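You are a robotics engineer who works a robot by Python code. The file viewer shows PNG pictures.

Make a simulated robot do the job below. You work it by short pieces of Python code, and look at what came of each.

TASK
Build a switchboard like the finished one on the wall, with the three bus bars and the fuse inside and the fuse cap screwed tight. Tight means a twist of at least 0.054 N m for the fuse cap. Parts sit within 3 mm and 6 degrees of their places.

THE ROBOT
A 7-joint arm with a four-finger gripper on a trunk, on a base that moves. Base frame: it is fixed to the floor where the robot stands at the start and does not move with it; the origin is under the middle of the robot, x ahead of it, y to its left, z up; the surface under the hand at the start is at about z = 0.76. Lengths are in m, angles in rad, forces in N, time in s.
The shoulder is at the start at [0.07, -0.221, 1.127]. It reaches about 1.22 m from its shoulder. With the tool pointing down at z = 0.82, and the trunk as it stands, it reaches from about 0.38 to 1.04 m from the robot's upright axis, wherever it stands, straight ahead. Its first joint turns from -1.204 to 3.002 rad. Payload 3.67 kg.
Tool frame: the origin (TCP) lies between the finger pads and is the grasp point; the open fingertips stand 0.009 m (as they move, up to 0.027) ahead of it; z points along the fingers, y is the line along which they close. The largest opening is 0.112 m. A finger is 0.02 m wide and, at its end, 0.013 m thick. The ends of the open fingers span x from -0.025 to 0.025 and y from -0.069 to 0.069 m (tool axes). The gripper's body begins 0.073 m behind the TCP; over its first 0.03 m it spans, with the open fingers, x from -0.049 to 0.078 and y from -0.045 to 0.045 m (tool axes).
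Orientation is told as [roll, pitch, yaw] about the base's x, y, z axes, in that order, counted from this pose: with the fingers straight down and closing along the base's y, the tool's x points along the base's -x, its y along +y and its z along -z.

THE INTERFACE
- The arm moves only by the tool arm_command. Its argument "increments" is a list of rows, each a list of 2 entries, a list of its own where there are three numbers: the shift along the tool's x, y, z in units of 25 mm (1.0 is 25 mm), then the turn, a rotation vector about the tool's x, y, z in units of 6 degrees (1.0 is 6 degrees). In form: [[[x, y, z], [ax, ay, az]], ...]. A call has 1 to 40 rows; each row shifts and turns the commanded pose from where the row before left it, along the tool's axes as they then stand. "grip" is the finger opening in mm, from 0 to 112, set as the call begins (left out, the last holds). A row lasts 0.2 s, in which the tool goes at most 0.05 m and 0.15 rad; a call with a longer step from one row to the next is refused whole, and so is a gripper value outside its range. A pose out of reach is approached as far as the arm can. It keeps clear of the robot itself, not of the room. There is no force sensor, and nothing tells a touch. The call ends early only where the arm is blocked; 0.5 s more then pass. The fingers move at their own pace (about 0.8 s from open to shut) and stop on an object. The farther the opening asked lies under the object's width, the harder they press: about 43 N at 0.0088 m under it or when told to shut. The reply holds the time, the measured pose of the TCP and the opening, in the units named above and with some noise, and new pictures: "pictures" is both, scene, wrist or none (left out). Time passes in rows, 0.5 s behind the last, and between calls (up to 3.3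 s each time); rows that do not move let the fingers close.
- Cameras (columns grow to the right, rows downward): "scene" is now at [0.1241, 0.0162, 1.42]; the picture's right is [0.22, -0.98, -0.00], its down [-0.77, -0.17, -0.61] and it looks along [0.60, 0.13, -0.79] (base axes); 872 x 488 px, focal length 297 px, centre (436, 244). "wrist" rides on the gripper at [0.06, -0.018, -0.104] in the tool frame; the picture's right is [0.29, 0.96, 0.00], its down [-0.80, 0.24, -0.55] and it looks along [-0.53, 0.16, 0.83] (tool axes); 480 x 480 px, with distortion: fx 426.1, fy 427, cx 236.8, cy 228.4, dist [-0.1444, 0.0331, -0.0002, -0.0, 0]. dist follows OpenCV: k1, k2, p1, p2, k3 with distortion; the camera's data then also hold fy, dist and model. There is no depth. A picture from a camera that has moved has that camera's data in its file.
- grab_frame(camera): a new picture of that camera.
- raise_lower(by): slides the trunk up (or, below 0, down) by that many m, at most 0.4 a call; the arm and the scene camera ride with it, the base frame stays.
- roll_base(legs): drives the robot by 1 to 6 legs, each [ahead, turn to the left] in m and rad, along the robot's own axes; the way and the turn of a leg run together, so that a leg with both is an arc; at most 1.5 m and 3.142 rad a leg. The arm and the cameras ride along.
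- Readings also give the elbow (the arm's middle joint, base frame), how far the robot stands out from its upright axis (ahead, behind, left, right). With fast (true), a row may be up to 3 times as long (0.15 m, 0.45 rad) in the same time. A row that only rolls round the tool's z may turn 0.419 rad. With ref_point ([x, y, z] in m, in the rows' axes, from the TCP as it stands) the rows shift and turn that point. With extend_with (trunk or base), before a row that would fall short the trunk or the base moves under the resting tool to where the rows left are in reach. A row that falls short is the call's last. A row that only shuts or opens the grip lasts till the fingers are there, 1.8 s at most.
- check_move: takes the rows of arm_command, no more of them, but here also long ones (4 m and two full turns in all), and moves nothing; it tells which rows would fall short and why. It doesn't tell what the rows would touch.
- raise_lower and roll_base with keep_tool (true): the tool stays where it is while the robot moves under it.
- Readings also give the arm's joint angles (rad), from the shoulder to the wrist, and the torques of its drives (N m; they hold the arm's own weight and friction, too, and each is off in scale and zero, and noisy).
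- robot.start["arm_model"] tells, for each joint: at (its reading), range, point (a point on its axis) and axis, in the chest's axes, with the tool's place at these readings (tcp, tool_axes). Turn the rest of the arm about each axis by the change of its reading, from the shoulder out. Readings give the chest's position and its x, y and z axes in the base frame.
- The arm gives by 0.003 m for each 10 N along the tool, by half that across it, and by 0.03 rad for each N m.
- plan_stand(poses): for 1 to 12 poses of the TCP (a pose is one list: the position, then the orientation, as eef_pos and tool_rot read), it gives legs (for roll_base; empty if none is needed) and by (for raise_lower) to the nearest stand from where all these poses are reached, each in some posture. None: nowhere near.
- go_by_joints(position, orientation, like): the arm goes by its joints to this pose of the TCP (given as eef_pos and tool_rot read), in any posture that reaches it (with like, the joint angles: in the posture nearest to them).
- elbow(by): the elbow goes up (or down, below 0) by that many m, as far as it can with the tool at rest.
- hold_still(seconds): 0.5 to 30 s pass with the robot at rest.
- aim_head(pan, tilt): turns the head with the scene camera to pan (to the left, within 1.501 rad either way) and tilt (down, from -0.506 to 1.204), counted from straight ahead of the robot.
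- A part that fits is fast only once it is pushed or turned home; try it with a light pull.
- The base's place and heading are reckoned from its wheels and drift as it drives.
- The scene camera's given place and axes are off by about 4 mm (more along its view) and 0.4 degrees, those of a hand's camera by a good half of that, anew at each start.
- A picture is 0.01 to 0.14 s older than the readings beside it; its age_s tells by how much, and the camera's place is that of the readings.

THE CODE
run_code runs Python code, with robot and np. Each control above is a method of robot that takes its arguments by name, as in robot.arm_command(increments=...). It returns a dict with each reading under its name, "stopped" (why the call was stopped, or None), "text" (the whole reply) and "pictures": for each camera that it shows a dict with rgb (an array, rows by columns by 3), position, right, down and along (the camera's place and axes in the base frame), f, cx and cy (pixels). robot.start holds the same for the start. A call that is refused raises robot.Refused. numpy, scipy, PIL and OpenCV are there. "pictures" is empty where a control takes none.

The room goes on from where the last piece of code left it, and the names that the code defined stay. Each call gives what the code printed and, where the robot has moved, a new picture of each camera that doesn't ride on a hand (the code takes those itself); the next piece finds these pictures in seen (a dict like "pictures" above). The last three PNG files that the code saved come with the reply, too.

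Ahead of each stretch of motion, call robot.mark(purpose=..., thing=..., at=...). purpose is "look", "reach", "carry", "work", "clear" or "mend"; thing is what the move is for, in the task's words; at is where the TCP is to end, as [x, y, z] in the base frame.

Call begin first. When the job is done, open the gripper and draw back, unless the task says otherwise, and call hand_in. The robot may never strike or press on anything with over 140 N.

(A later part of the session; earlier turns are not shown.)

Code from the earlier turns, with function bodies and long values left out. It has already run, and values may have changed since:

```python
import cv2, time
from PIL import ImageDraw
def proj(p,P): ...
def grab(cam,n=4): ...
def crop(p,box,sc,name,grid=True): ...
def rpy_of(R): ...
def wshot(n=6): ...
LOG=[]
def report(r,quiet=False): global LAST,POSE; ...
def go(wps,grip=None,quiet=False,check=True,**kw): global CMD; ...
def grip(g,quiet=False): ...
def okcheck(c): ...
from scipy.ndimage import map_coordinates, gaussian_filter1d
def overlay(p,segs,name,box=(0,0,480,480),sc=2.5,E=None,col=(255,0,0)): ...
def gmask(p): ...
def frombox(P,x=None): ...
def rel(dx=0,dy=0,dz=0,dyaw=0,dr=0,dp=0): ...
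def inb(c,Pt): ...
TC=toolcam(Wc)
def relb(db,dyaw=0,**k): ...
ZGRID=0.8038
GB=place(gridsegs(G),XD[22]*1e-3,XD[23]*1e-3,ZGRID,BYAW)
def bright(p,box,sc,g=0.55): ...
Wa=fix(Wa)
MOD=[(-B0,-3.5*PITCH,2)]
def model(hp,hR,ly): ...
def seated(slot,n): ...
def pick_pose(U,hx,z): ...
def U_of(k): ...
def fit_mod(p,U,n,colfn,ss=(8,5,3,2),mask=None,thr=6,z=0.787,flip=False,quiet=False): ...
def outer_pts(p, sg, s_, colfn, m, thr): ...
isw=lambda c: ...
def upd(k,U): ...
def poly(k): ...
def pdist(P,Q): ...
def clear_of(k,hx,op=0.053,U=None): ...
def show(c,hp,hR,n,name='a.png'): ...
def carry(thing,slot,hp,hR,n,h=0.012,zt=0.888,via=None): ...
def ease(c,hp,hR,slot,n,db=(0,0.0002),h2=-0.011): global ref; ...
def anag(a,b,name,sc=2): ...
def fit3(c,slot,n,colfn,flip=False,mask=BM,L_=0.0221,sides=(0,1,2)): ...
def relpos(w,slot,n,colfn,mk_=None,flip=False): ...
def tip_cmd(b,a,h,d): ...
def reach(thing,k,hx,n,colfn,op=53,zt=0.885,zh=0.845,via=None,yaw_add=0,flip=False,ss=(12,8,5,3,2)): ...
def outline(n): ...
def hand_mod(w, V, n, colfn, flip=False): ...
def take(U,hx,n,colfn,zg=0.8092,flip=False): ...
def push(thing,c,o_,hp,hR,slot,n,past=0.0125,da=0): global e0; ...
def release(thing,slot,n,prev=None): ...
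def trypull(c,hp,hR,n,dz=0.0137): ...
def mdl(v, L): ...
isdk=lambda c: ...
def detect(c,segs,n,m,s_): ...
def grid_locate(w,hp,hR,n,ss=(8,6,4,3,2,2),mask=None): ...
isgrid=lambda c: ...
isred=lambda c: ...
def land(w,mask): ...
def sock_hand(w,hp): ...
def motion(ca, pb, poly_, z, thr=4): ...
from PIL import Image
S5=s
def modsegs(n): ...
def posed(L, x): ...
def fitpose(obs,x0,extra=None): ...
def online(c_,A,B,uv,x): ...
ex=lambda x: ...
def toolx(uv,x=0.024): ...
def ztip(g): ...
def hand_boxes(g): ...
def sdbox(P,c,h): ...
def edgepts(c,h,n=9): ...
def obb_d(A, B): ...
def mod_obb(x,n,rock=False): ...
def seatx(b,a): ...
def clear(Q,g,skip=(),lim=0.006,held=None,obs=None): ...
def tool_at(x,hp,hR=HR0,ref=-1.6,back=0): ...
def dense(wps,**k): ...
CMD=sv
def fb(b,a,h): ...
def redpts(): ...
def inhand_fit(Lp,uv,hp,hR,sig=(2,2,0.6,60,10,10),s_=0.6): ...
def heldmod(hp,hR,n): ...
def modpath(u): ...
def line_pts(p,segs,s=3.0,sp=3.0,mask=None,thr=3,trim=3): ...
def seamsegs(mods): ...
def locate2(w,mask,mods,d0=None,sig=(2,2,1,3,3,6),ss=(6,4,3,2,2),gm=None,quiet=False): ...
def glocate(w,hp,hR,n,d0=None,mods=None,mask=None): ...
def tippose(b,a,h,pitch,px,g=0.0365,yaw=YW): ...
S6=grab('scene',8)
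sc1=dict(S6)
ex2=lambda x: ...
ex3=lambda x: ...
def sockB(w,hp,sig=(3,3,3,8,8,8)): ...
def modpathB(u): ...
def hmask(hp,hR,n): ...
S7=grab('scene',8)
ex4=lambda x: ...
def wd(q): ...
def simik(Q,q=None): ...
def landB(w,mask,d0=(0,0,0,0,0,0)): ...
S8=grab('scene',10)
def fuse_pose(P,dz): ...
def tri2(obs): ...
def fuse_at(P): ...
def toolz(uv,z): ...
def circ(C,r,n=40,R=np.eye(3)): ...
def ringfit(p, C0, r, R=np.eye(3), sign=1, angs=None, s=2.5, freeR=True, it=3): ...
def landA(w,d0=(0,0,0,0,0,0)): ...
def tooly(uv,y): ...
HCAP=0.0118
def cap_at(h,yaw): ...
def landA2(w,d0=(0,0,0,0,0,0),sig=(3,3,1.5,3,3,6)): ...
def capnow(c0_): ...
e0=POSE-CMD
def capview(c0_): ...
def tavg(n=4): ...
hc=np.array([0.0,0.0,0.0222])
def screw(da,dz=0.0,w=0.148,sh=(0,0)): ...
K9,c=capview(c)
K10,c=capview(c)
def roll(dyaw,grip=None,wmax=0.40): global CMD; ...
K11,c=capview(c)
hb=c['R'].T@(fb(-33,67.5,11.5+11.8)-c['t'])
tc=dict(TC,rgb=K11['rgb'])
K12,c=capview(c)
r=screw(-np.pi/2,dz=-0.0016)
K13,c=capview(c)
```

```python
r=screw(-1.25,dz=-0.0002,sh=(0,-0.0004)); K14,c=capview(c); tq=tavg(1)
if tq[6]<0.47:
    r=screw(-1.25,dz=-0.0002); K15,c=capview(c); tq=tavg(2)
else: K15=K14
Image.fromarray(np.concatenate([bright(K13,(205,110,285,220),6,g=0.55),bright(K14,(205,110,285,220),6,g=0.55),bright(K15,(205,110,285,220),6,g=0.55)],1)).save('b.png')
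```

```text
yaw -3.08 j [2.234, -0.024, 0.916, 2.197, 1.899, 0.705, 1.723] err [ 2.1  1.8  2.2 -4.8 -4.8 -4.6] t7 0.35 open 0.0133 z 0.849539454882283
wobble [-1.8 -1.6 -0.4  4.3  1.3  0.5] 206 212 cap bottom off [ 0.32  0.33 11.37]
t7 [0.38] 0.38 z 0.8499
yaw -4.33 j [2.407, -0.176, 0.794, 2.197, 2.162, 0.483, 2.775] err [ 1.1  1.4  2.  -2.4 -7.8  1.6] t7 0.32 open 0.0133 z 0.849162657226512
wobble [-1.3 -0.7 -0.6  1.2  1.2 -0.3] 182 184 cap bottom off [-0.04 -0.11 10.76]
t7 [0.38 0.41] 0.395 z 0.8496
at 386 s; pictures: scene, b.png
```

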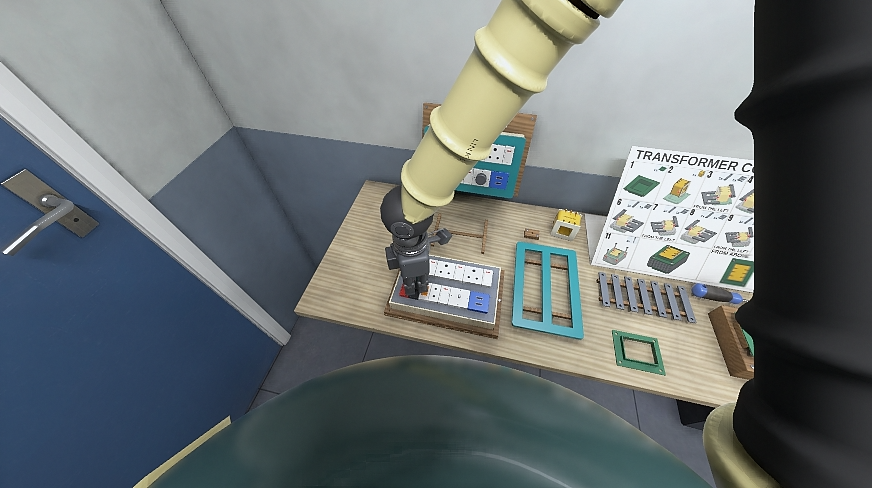

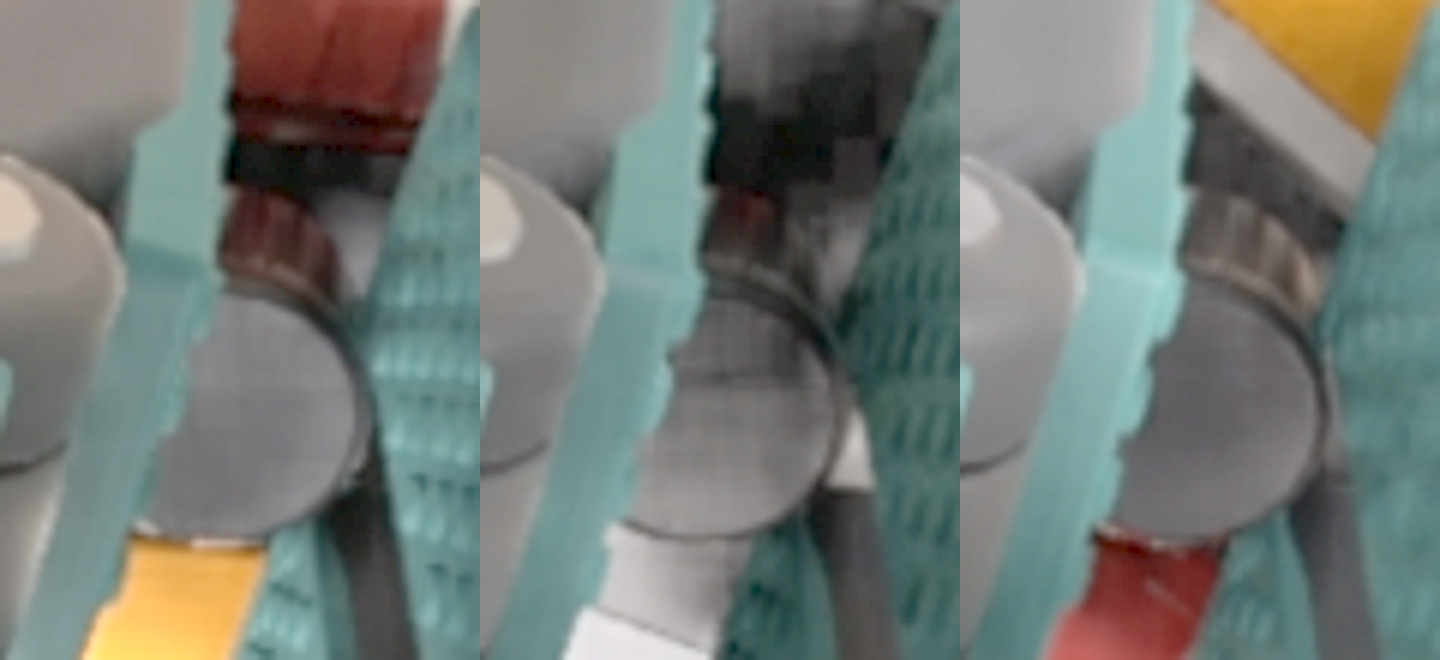

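```python
def ribs(K,Cx=0.0,z0=0.0255,z1=0.0325):
    g=K['rgb'].astype(float).mean(2); an=np.radians(np.arange(-60,75,1.0)); P=[]
    for z in np.linspace(z0,z1,8):
        uv=proj(TC,np.c_[Cx+0.0083*np.cos(an),0.0083*np.sin(an),np.full(len(an),z)]); P.append(map_coordinates(g,[uv[:,1],uv[:,0]],order=3))
    p=np.log(np.mean(P,0)+3); return p-gaussian_filter1d(p,12)
def ribplot(L,name='a.png'):
    im=Image.new('RGB',(1100,70*len(L)+20),'white'); d=ImageDraw.Draw(im)
    for i,(nm,K) in enumerate(L):
        p=ribs(K); d.line([(10+8*j,45+70*i-np.clip(x*250,-34,34)) for j,x in enumerate(p)],fill='black'); d.text((2,15+70*i),nm,fill='red')
        an=np.radians(np.arange(-60,75,1.0)); sel=(an>-0.1)&(an<1.1); z=(p[sel]*np.exp(1j*16*an[sel])*np.hanning(sel.sum())).sum(); print(nm,'phase (ribs)',round(np.angle(z)/2/np.pi,2),round(abs(z),2))
    for a_ in range(-60,75,15): d.line([(10+8*(a_+60),0),(10+8*(a_+60),im.size[1])],fill=(200,200,255))
    im.save(name)
ribplot([(k,globals()[k]) for k in('K3','K4','K6','K7','K8','K9','K10','K12','K13','K14','K15')])
```

```text
K3 phase (ribs) -0.02 1.2
K4 phase (ribs) -0.02 1.1
K6 phase (ribs) -0.01 0.96
K7 phase (ribs) -0.23 0.63
K8 phase (ribs) -0.18 1.59
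K9 phase (ribs) -0.22 0.99
K10 phase (ribs) -0.18 0.98
K12 phase (ribs) -0.11 2.81
K13 phase (ribs) -0.06 3.91
K14 phase (ribs) -0.02 2.97
K15 phase (ribs) -0.03 2.78
at 386 s; pictures: a.png
```

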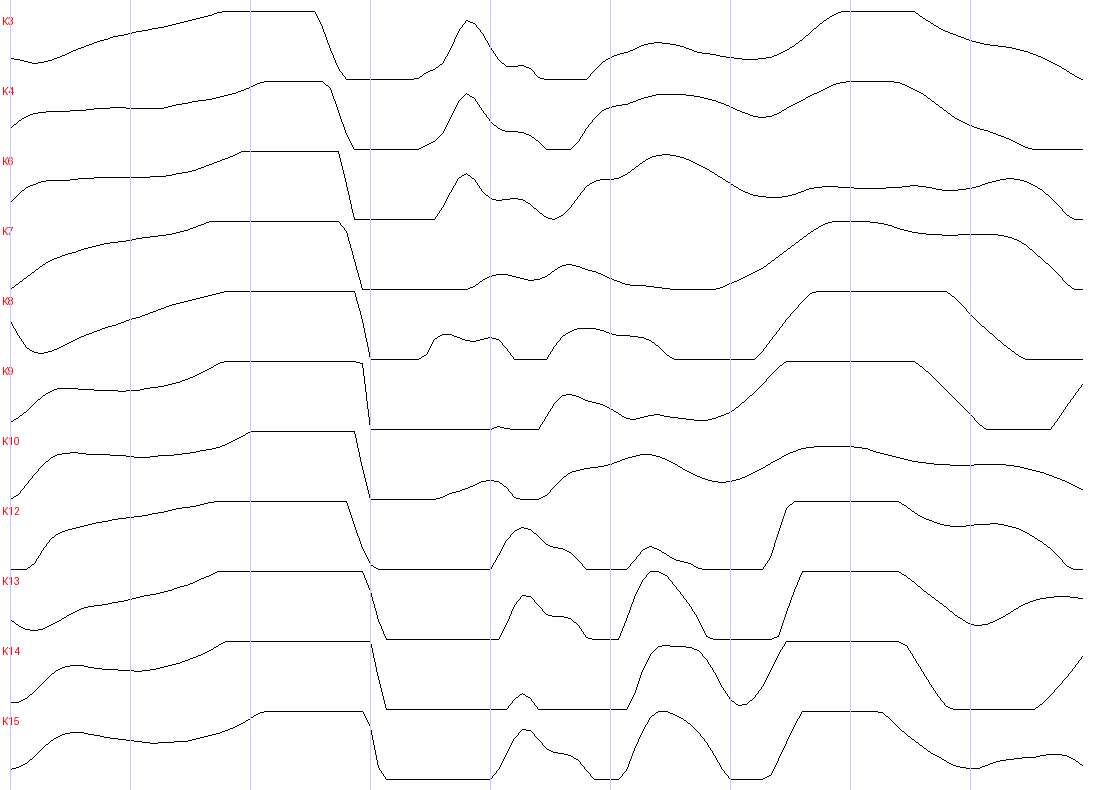

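```python
r=screw(-0.157,dz=0.0); K16,c=capview(c)
ribplot([(k,globals()[k]) for k in('K12','K15','K16')])
Image.fromarray(np.concatenate([bright(K15,(230,130,275,175),14,g=0.55),bright(K16,(230,130,275,175),14,g=0.55)],1)).save('b.png')
```

```text
yaw -4.49 j [2.429, -0.199, 0.78, 2.197, 2.218, 0.459, 2.887] err [-0.1  1.7  2.9 -2.8 -3.3  1.9] t7 0.34 open 0.0133 z 0.850083450654886
wobble [-0.3 -0.8 -1.4  1.4  0.6  0.9] 185 185 cap bottom off [-0.01 -0.09 10.89]
K12 phase (ribs) -0.11 2.81
K15 phase (ribs) -0.03 2.78
K16 phase (ribs) -0.0 2.46
at 387 s; pictures: scene, a.png, b.png
```

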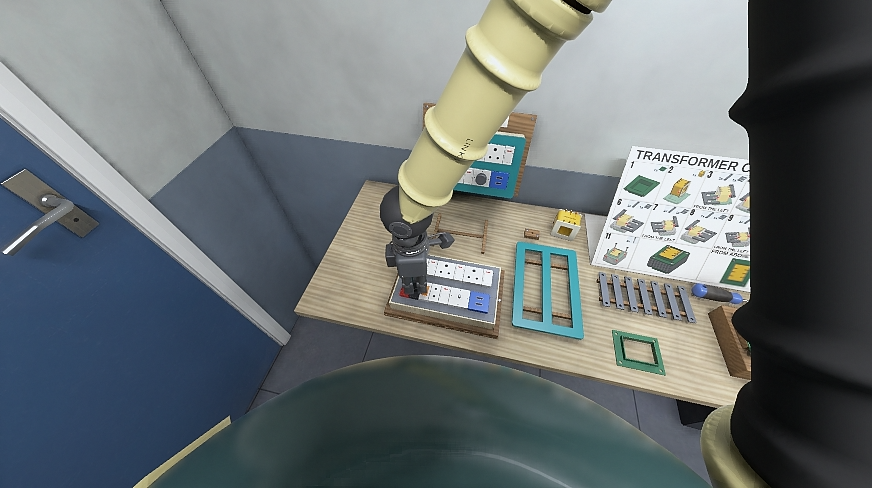

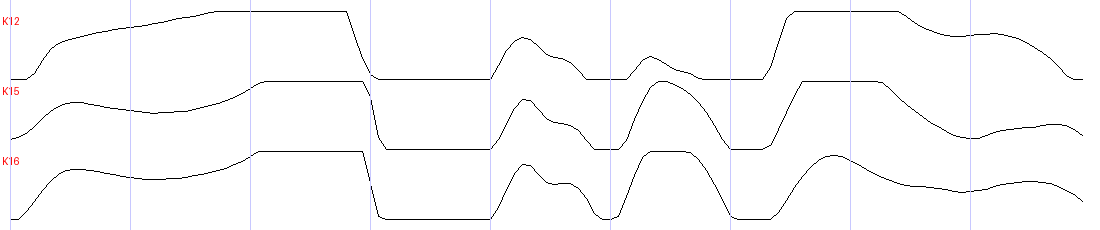

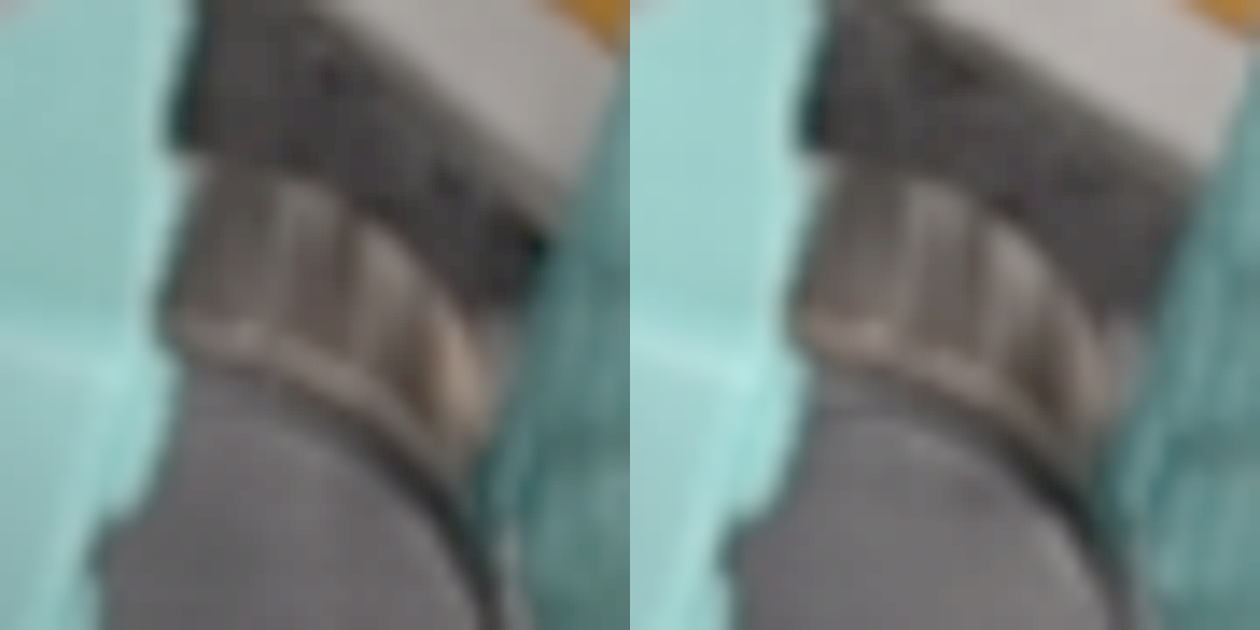

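```python
r=go(rel(dz=0.0016),v=0.005,quiet=True)
r=roll(-0.26-CMD[5],grip=24); print(r['joint angles'],r['opening'],((POSE-CMD-e0)*1e3).round(1))
k11=locate2(K11,gmask(K11),MOD,d0=(0.8,-2.3,0.3,1.6,2.4,-2),sig=(3,3,1.5,3,3,6))
K17,c=capview(c); k17=c
def warp(cv,h,name=None,half=0.016,res=0.00005):
    n=int(2*half/res); u=(np.arange(n)+.5)*res-half; B_,A_=np.meshgrid(u,-u,indexing='ij')
    uv=proj(cv,frombox(np.c_[B_.ravel()-0.033,-A_.ravel()+0.0675,np.full(n*n,ZGRID+h*1e-3)])).reshape(n,n,2).astype(np.float32)
    a=cv2.remap(cv['rgb'],uv[...,0],uv[...,1],cv2.INTER_CUBIC); a=(np.clip(a/255.*2.2,0,1)**0.6*255).astype(np.uint8)
    cv2.circle(a,(n//2,n//2),int(0.0082/res),(0,255,0),1); return a
Image.fromarray(np.concatenate([np.concatenate([warp(k11,24),warp(k17,24)],1),np.concatenate([warp(k11,9.2),warp(k17,9.2)],1)],0)).save('a.png')
```

```text
[1.993, 0.127, 1.1, 2.197, 1.705, 1.004, -1.016] 0.0237 [-0.7  1.2  0.7  1.2 -4.7  3.8]
wobble [ 0.8 -2.3  0.3  1.5  2.3 -2. ] 172 172 125 125 {1: 0.1, 9: 0.0, 10: -0.1, 11: -0.0, 13: -0.0, 14: -0.1, 17: 0.2} tcp box [-32.7  66.9 850.3] [ 0.0007  0.0062 -0.2647]
wobble [ 0.7 -0.3  0.3  1.8  2.4 -1. ] 295 295 cap bottom off [-0.23  0.23 11.96]
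at 391 s; pictures: scene, a.png
```

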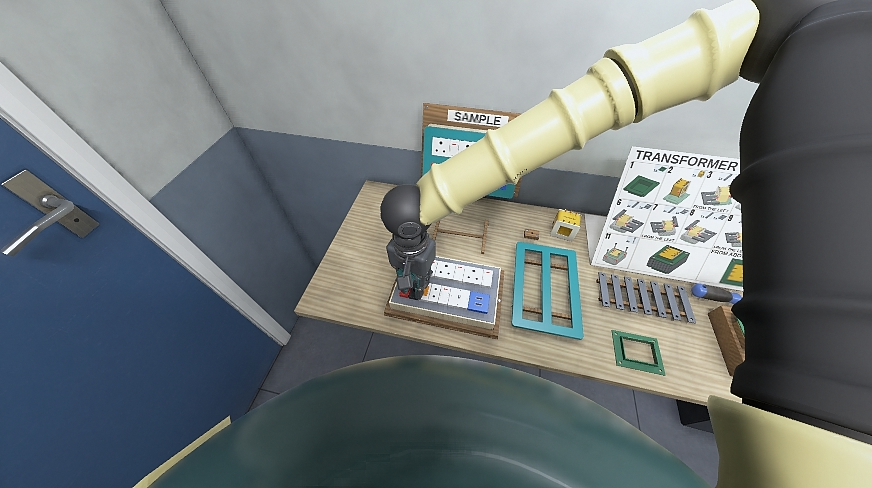

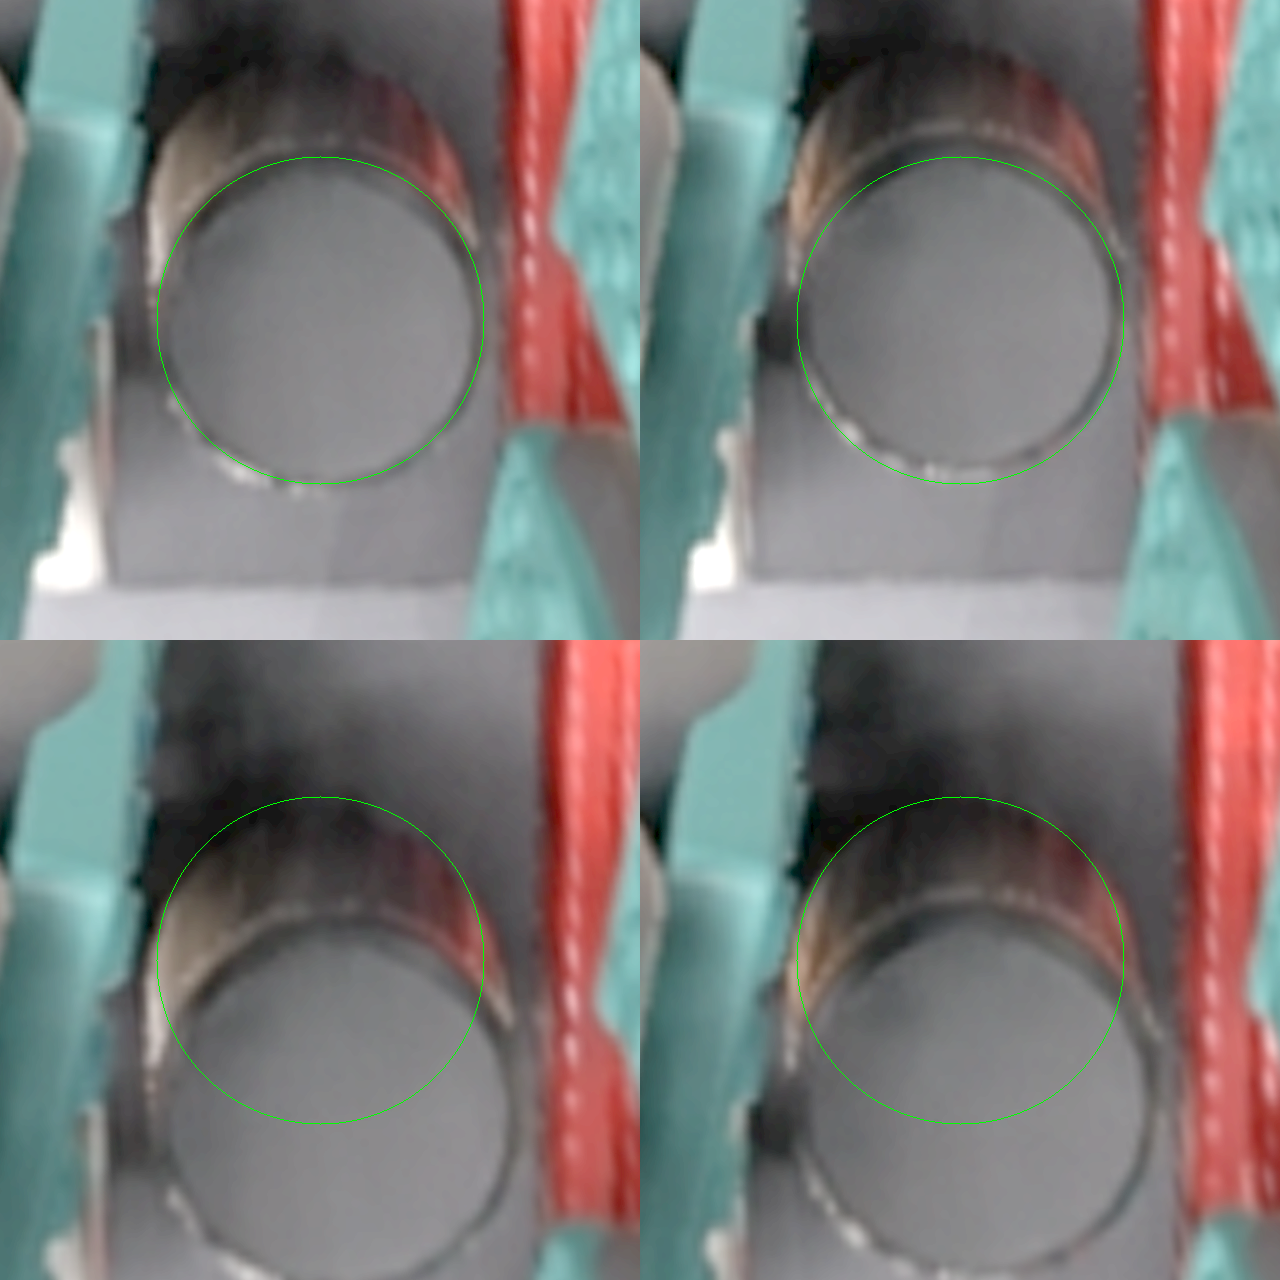

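```python
r=roll(1.62); print(r['joint angles']); K18,c=capview(c)
o_=inb(c,hc+[0,0,HCAP])-[-0.033,0.0675,ZGRID]
r=go(relb([-o_[0],-o_[1],0.0113-o_[2]]),v=0.005,quiet=True); r=grip(11,quiet=True); print(r['opening']); K19,c=capview(c)
r=screw(-1.41,dz=-0.0014); K20,c=capview(c)
def ribphase(K):
    p=ribs(K); an=np.radians(np.arange(-60,75,1.0)); sel=(an>-0.12)&(an<0.95); z=(p[sel]*np.exp(1j*20*an[sel])*np.hanning(sel.sum())).sum(); return round(np.angle(z)/2/np.pi,2),round(abs(z),2)
print([ribphase(K) for K in(K12,K13,K14,K15,K16,K19,K20)])
Image.fromarray(np.concatenate([bright(K19,(225,130,275,210),12,g=0.55),bright(K20,(225,130,275,210),12,g=0.55)],1)).save('b.png')
```

```text
[1.927, 0.159, 1.154, 2.199, 1.665, 1.08, -2.623]
wobble [-1.3 -0.5 -1.   0.1  0.7 -0.8] 161 161 cap bottom off [-0.43 -0.13 11.78]
0.0129
wobble [-0.4 -1.1 -0.9  0.1  0.5  0. ] 170 170 cap bottom off [ 0.37 -0.5  11.45]
yaw -0.05 j [1.99, 0.127, 1.101, 2.196, 1.703, 1.009, -1.215] err [-0.2 -0.3  2.4 -2.6 -4.8 -7.6] t7 0.36 open 0.0129 z 0.8492785415428549
wobble [-0.   1.  -0.1  1.4  1.7  1. ] 257 258 cap bottom off [ 0.12 -0.13 11.38]
[(np.float64(0.24), np.float64(2.35)), (np.float64(0.25), np.float64(3.15)), (np.float64(0.27), np.float64(2.61)), (np.float64(0.29), np.float64(2.47)), (np.float64(0.29), np.float64(2.3)), (np.float64(0.1), np.float64(2.01)), (np.float64(0.11), np.float64(0.86))]
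at 396 s; pictures: scene, b.png
```

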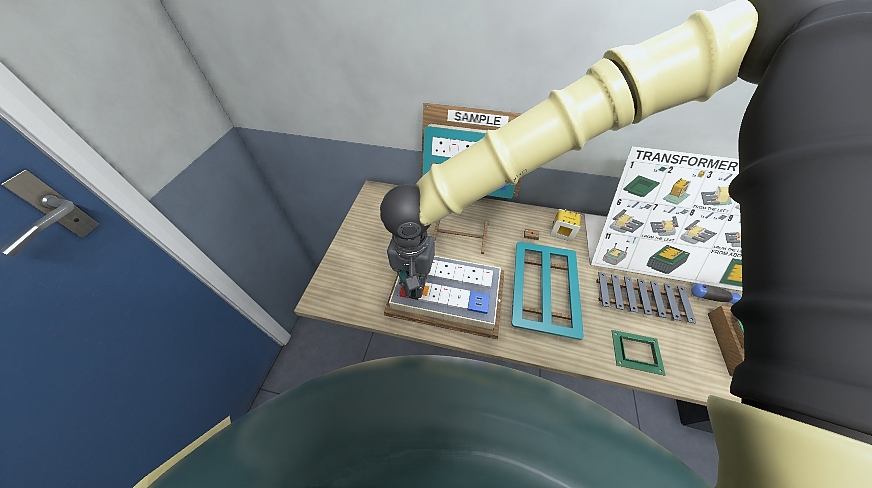

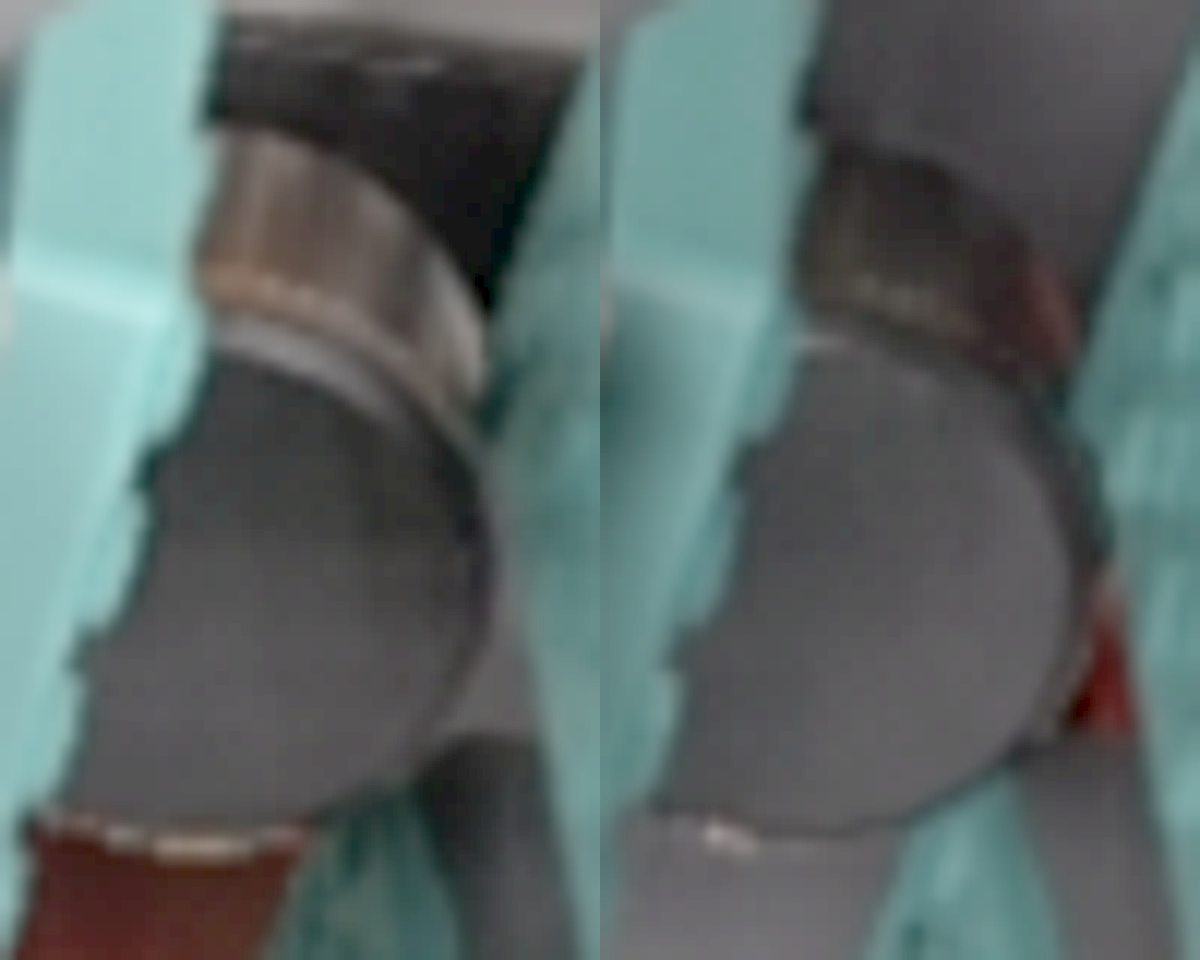

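```python
KK=[K19,K20]
for i in range(2):
    r=screw(-1.41,dz=-0.0003); K_,c=capview(c); KK.append(K_); ph=ribphase(K_); print('ribs',ph)
    if abs((ph[0]-0.11+0.5)%1-0.5)>0.15 or r['joint torques'][6]>0.47: break
ribplot([(str(i),K) for i,K in enumerate(KK)])
Image.fromarray(np.concatenate([bright(K,(225,130,275,210),7.5,g=0.55) for K in KK],1)).save('b.png')
```

```text
yaw -1.46 j [2.065, 0.084, 1.04, 2.197, 1.747, 0.915, 0.168] err [ 0.7  2.4  2.1  2.2 -4.7  8. ] t7 0.54 open 0.0127 z 0.848659339775998
wobble [-1.4 -1.4 -0.4  2.8  0.4  1.6] 230 235 cap bottom off [ 0.14  0.61 10.43]
ribs (np.float64(0.03), np.float64(1.66))
0 phase (ribs) -0.16 3.07
1 phase (ribs) -0.18 1.16
2 phase (ribs) -0.25 3.14
at 399 s; pictures: scene, a.png, b.png
```

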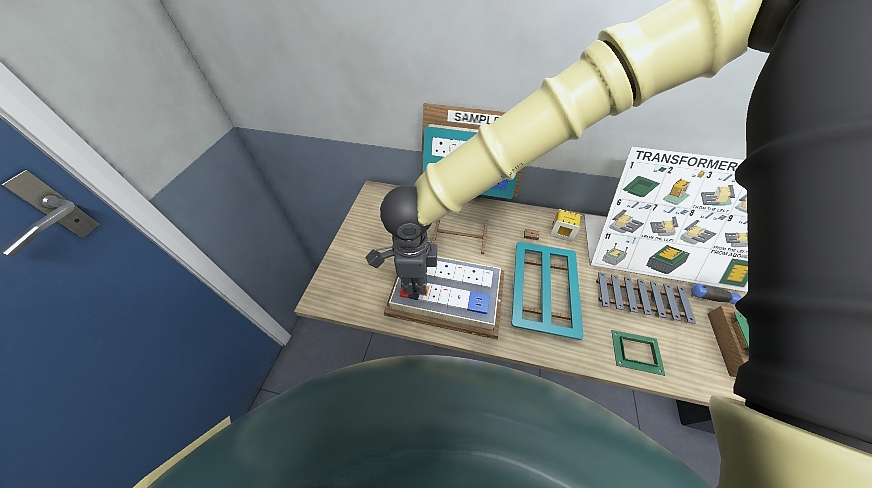

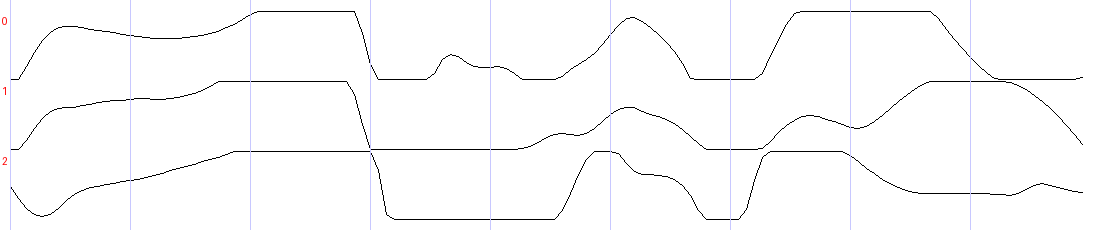

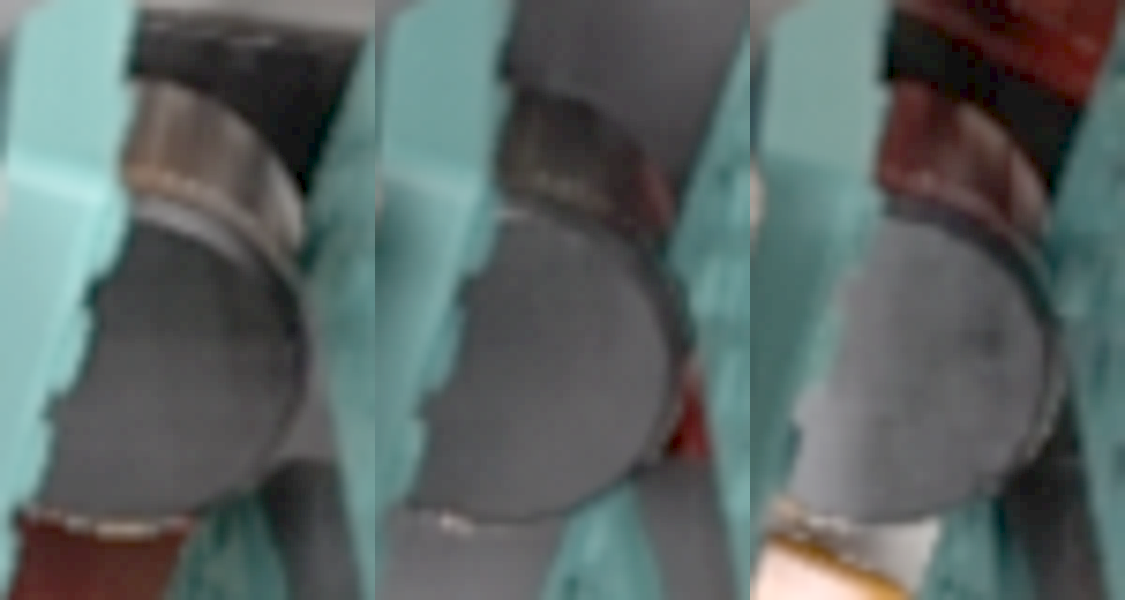

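```python
tq=tavg(4); K21=wshot(8); print(ribphase(K21),ribphase(KK[-1]))
```

```text
t7 [0.6  0.63 0.61 0.61] 0.612 z 0.8492
(np.float64(0.02), np.float64(1.62)) (np.float64(0.03), np.float64(1.66))
at 401 s; pictures: scene
```

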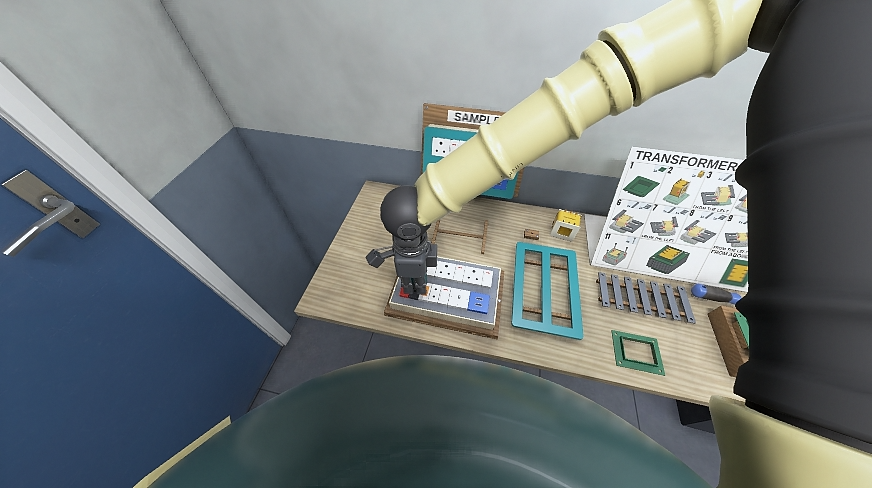

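```python
robot.mark(purpose='clear',thing='fuse cap',at=[float(x) for x in POSE[:3]+[0,0,0.015]])
r=go(rel(dz=0.0016),v=0.005,quiet=True); r=grip(26,quiet=True); r=go(rel(dz=0.014),v=0.012,quiet=True); print(r['joint torques'],POSE)
K22,c=capview(c); overlay(c,np.concatenate([seated((b,a),n) for b,a,n in MOD]+[circ(fb(-33,67.5,21.5),0.0082)]),'a.png',sc=2)
KN=np.array([0.476,-0.280,0.775]); u=proj(Wa,KN).round().astype(int); print(u,Wa['position'])
S10=grab('scene',12); av=np.mean([p_['rgb'].astype(float) for p_ in (S5,S6,S7,S10)],0).astype(np.uint8)
us=proj(sc1,KN).round().astype(int); print(us)
A1=bright(Wa,(max(0,u[0]-40),max(0,u[1]-40),max(0,u[0]-40)+80,max(0,u[1]-40)+80),7,g=0.7); A2=bright(dict(rgb=av),(470,167,492,189),25.5,g=0.9)[:560,:560]
Image.fromarray(np.concatenate([A1,A2],1)).save('b.png')
```

```text
[35.83, 7.07, 8.41, -4.74, 0.03, 0.09, 0.32] [ 0.5509  0.5336  0.8639  0.0026  0.0038 -1.4654]
wobble [-1.3 -0.9 -0.3  1.3  2.4  1.5] 217 218 cap bottom off [-0.46  0.47 25.78]
[117  16] [ 0.5211 -0.236   0.9965]
[807 385]
at 404 s; pictures: scene, a.png, b.png
```

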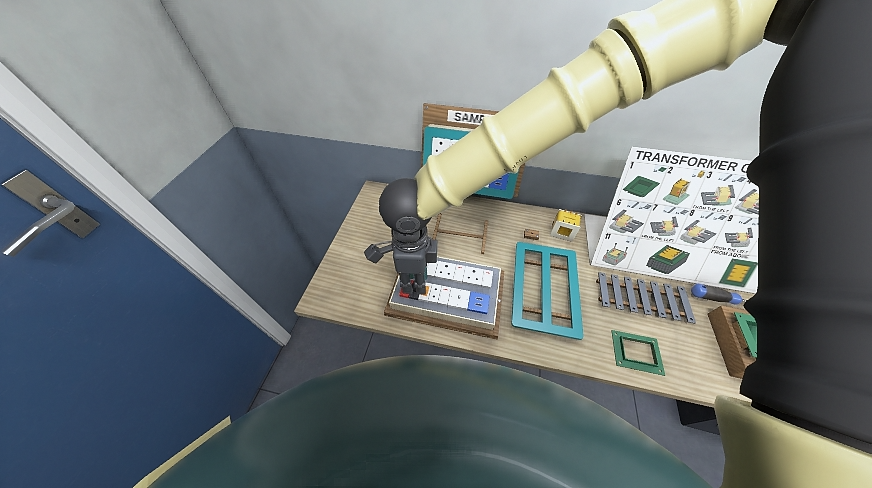

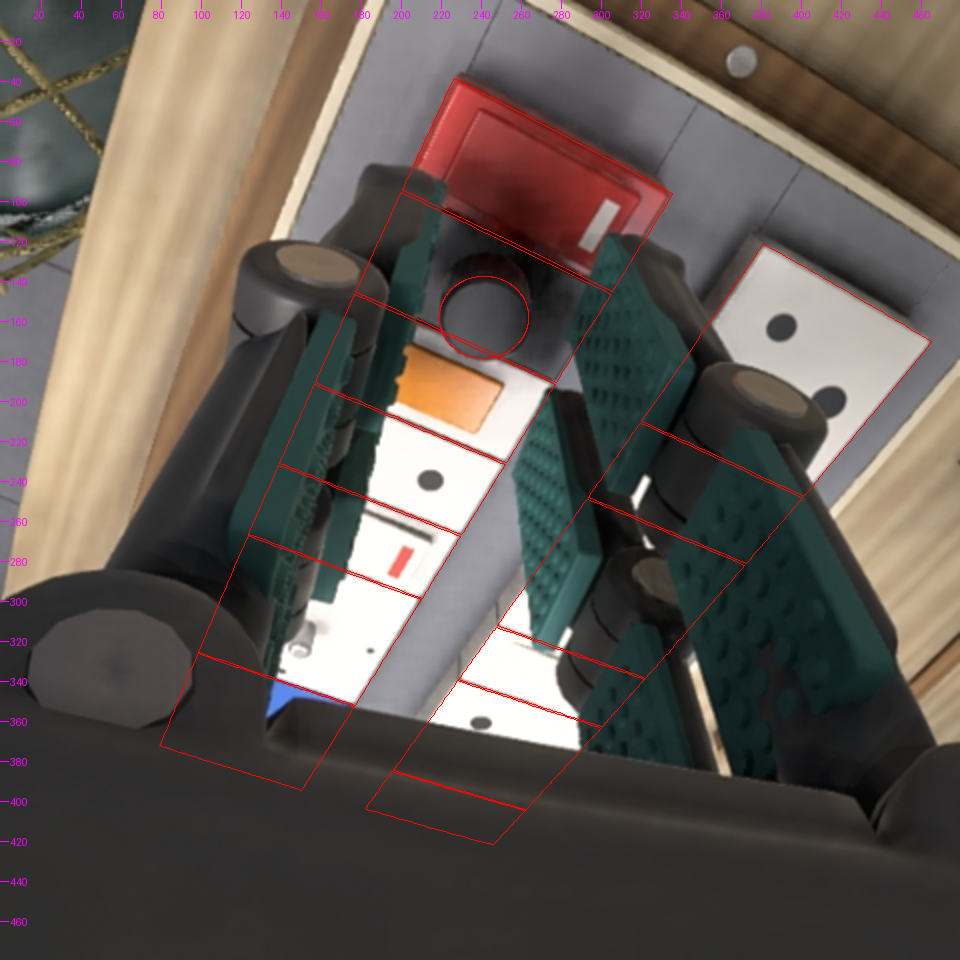

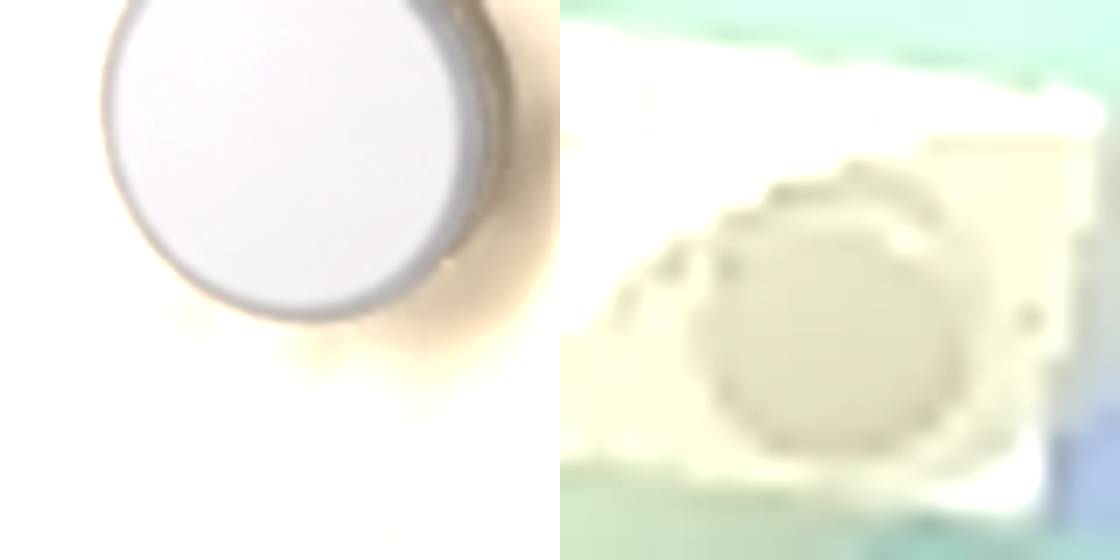

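```python
crop(S8,(690,280,872,430),7,'a.png'); crop(Wa,(0,0,480,480),2,'b.png'); print(Wa['t'],rpy_of(Wa['R']))
for i,l in enumerate(LOG):
    if l[0][1]<-0.1: print(i,l[0].round(3),l[2],(l[1]-l[0]).round(4)[:3])
```

```text
[ 0.5468 -0.295   0.8913] [ 0.0034  0.0021 -1.475 ]
11 [ 0.546 -0.296  0.889  0.     0.    -1.479] [2.508, 1.847, 0.803, 1.951, 1.412, 1.789, -1.55] [0.0008 0.001  0.0025]
12 [ 0.551 -0.368  0.788 -0.001 -0.001 -1.495] [2.457, 1.84, 0.679, 1.796, 1.342, 1.593, -1.66] [0.0005 0.0012 0.0007]
13 [ 0.551 -0.368  0.788 -0.001 -0.001 -1.495] [2.457, 1.84, 0.672, 1.77, 1.351, 1.58, -1.682] [0.0007 0.0015 0.0018]
56 [ 0.474 -0.404  0.845  0.     0.    -2.365] [2.286, 1.958, 1.009, 1.84, 1.342, 1.742, -0.904] [0.0027 0.0027 0.003 ]
57 [ 0.473 -0.405  0.806  0.     0.    -2.356] [2.274, 1.965, 0.942, 1.812, 1.326, 1.662, -0.93] [0.0026 0.0018 0.0017]
58 [ 0.473 -0.405  0.806  0.     0.    -2.356] [2.274, 1.967, 0.944, 1.815, 1.323, 1.662, -0.929] [0.0015 0.0021 0.0022]
at 404 s; pictures: a.png, b.png
```

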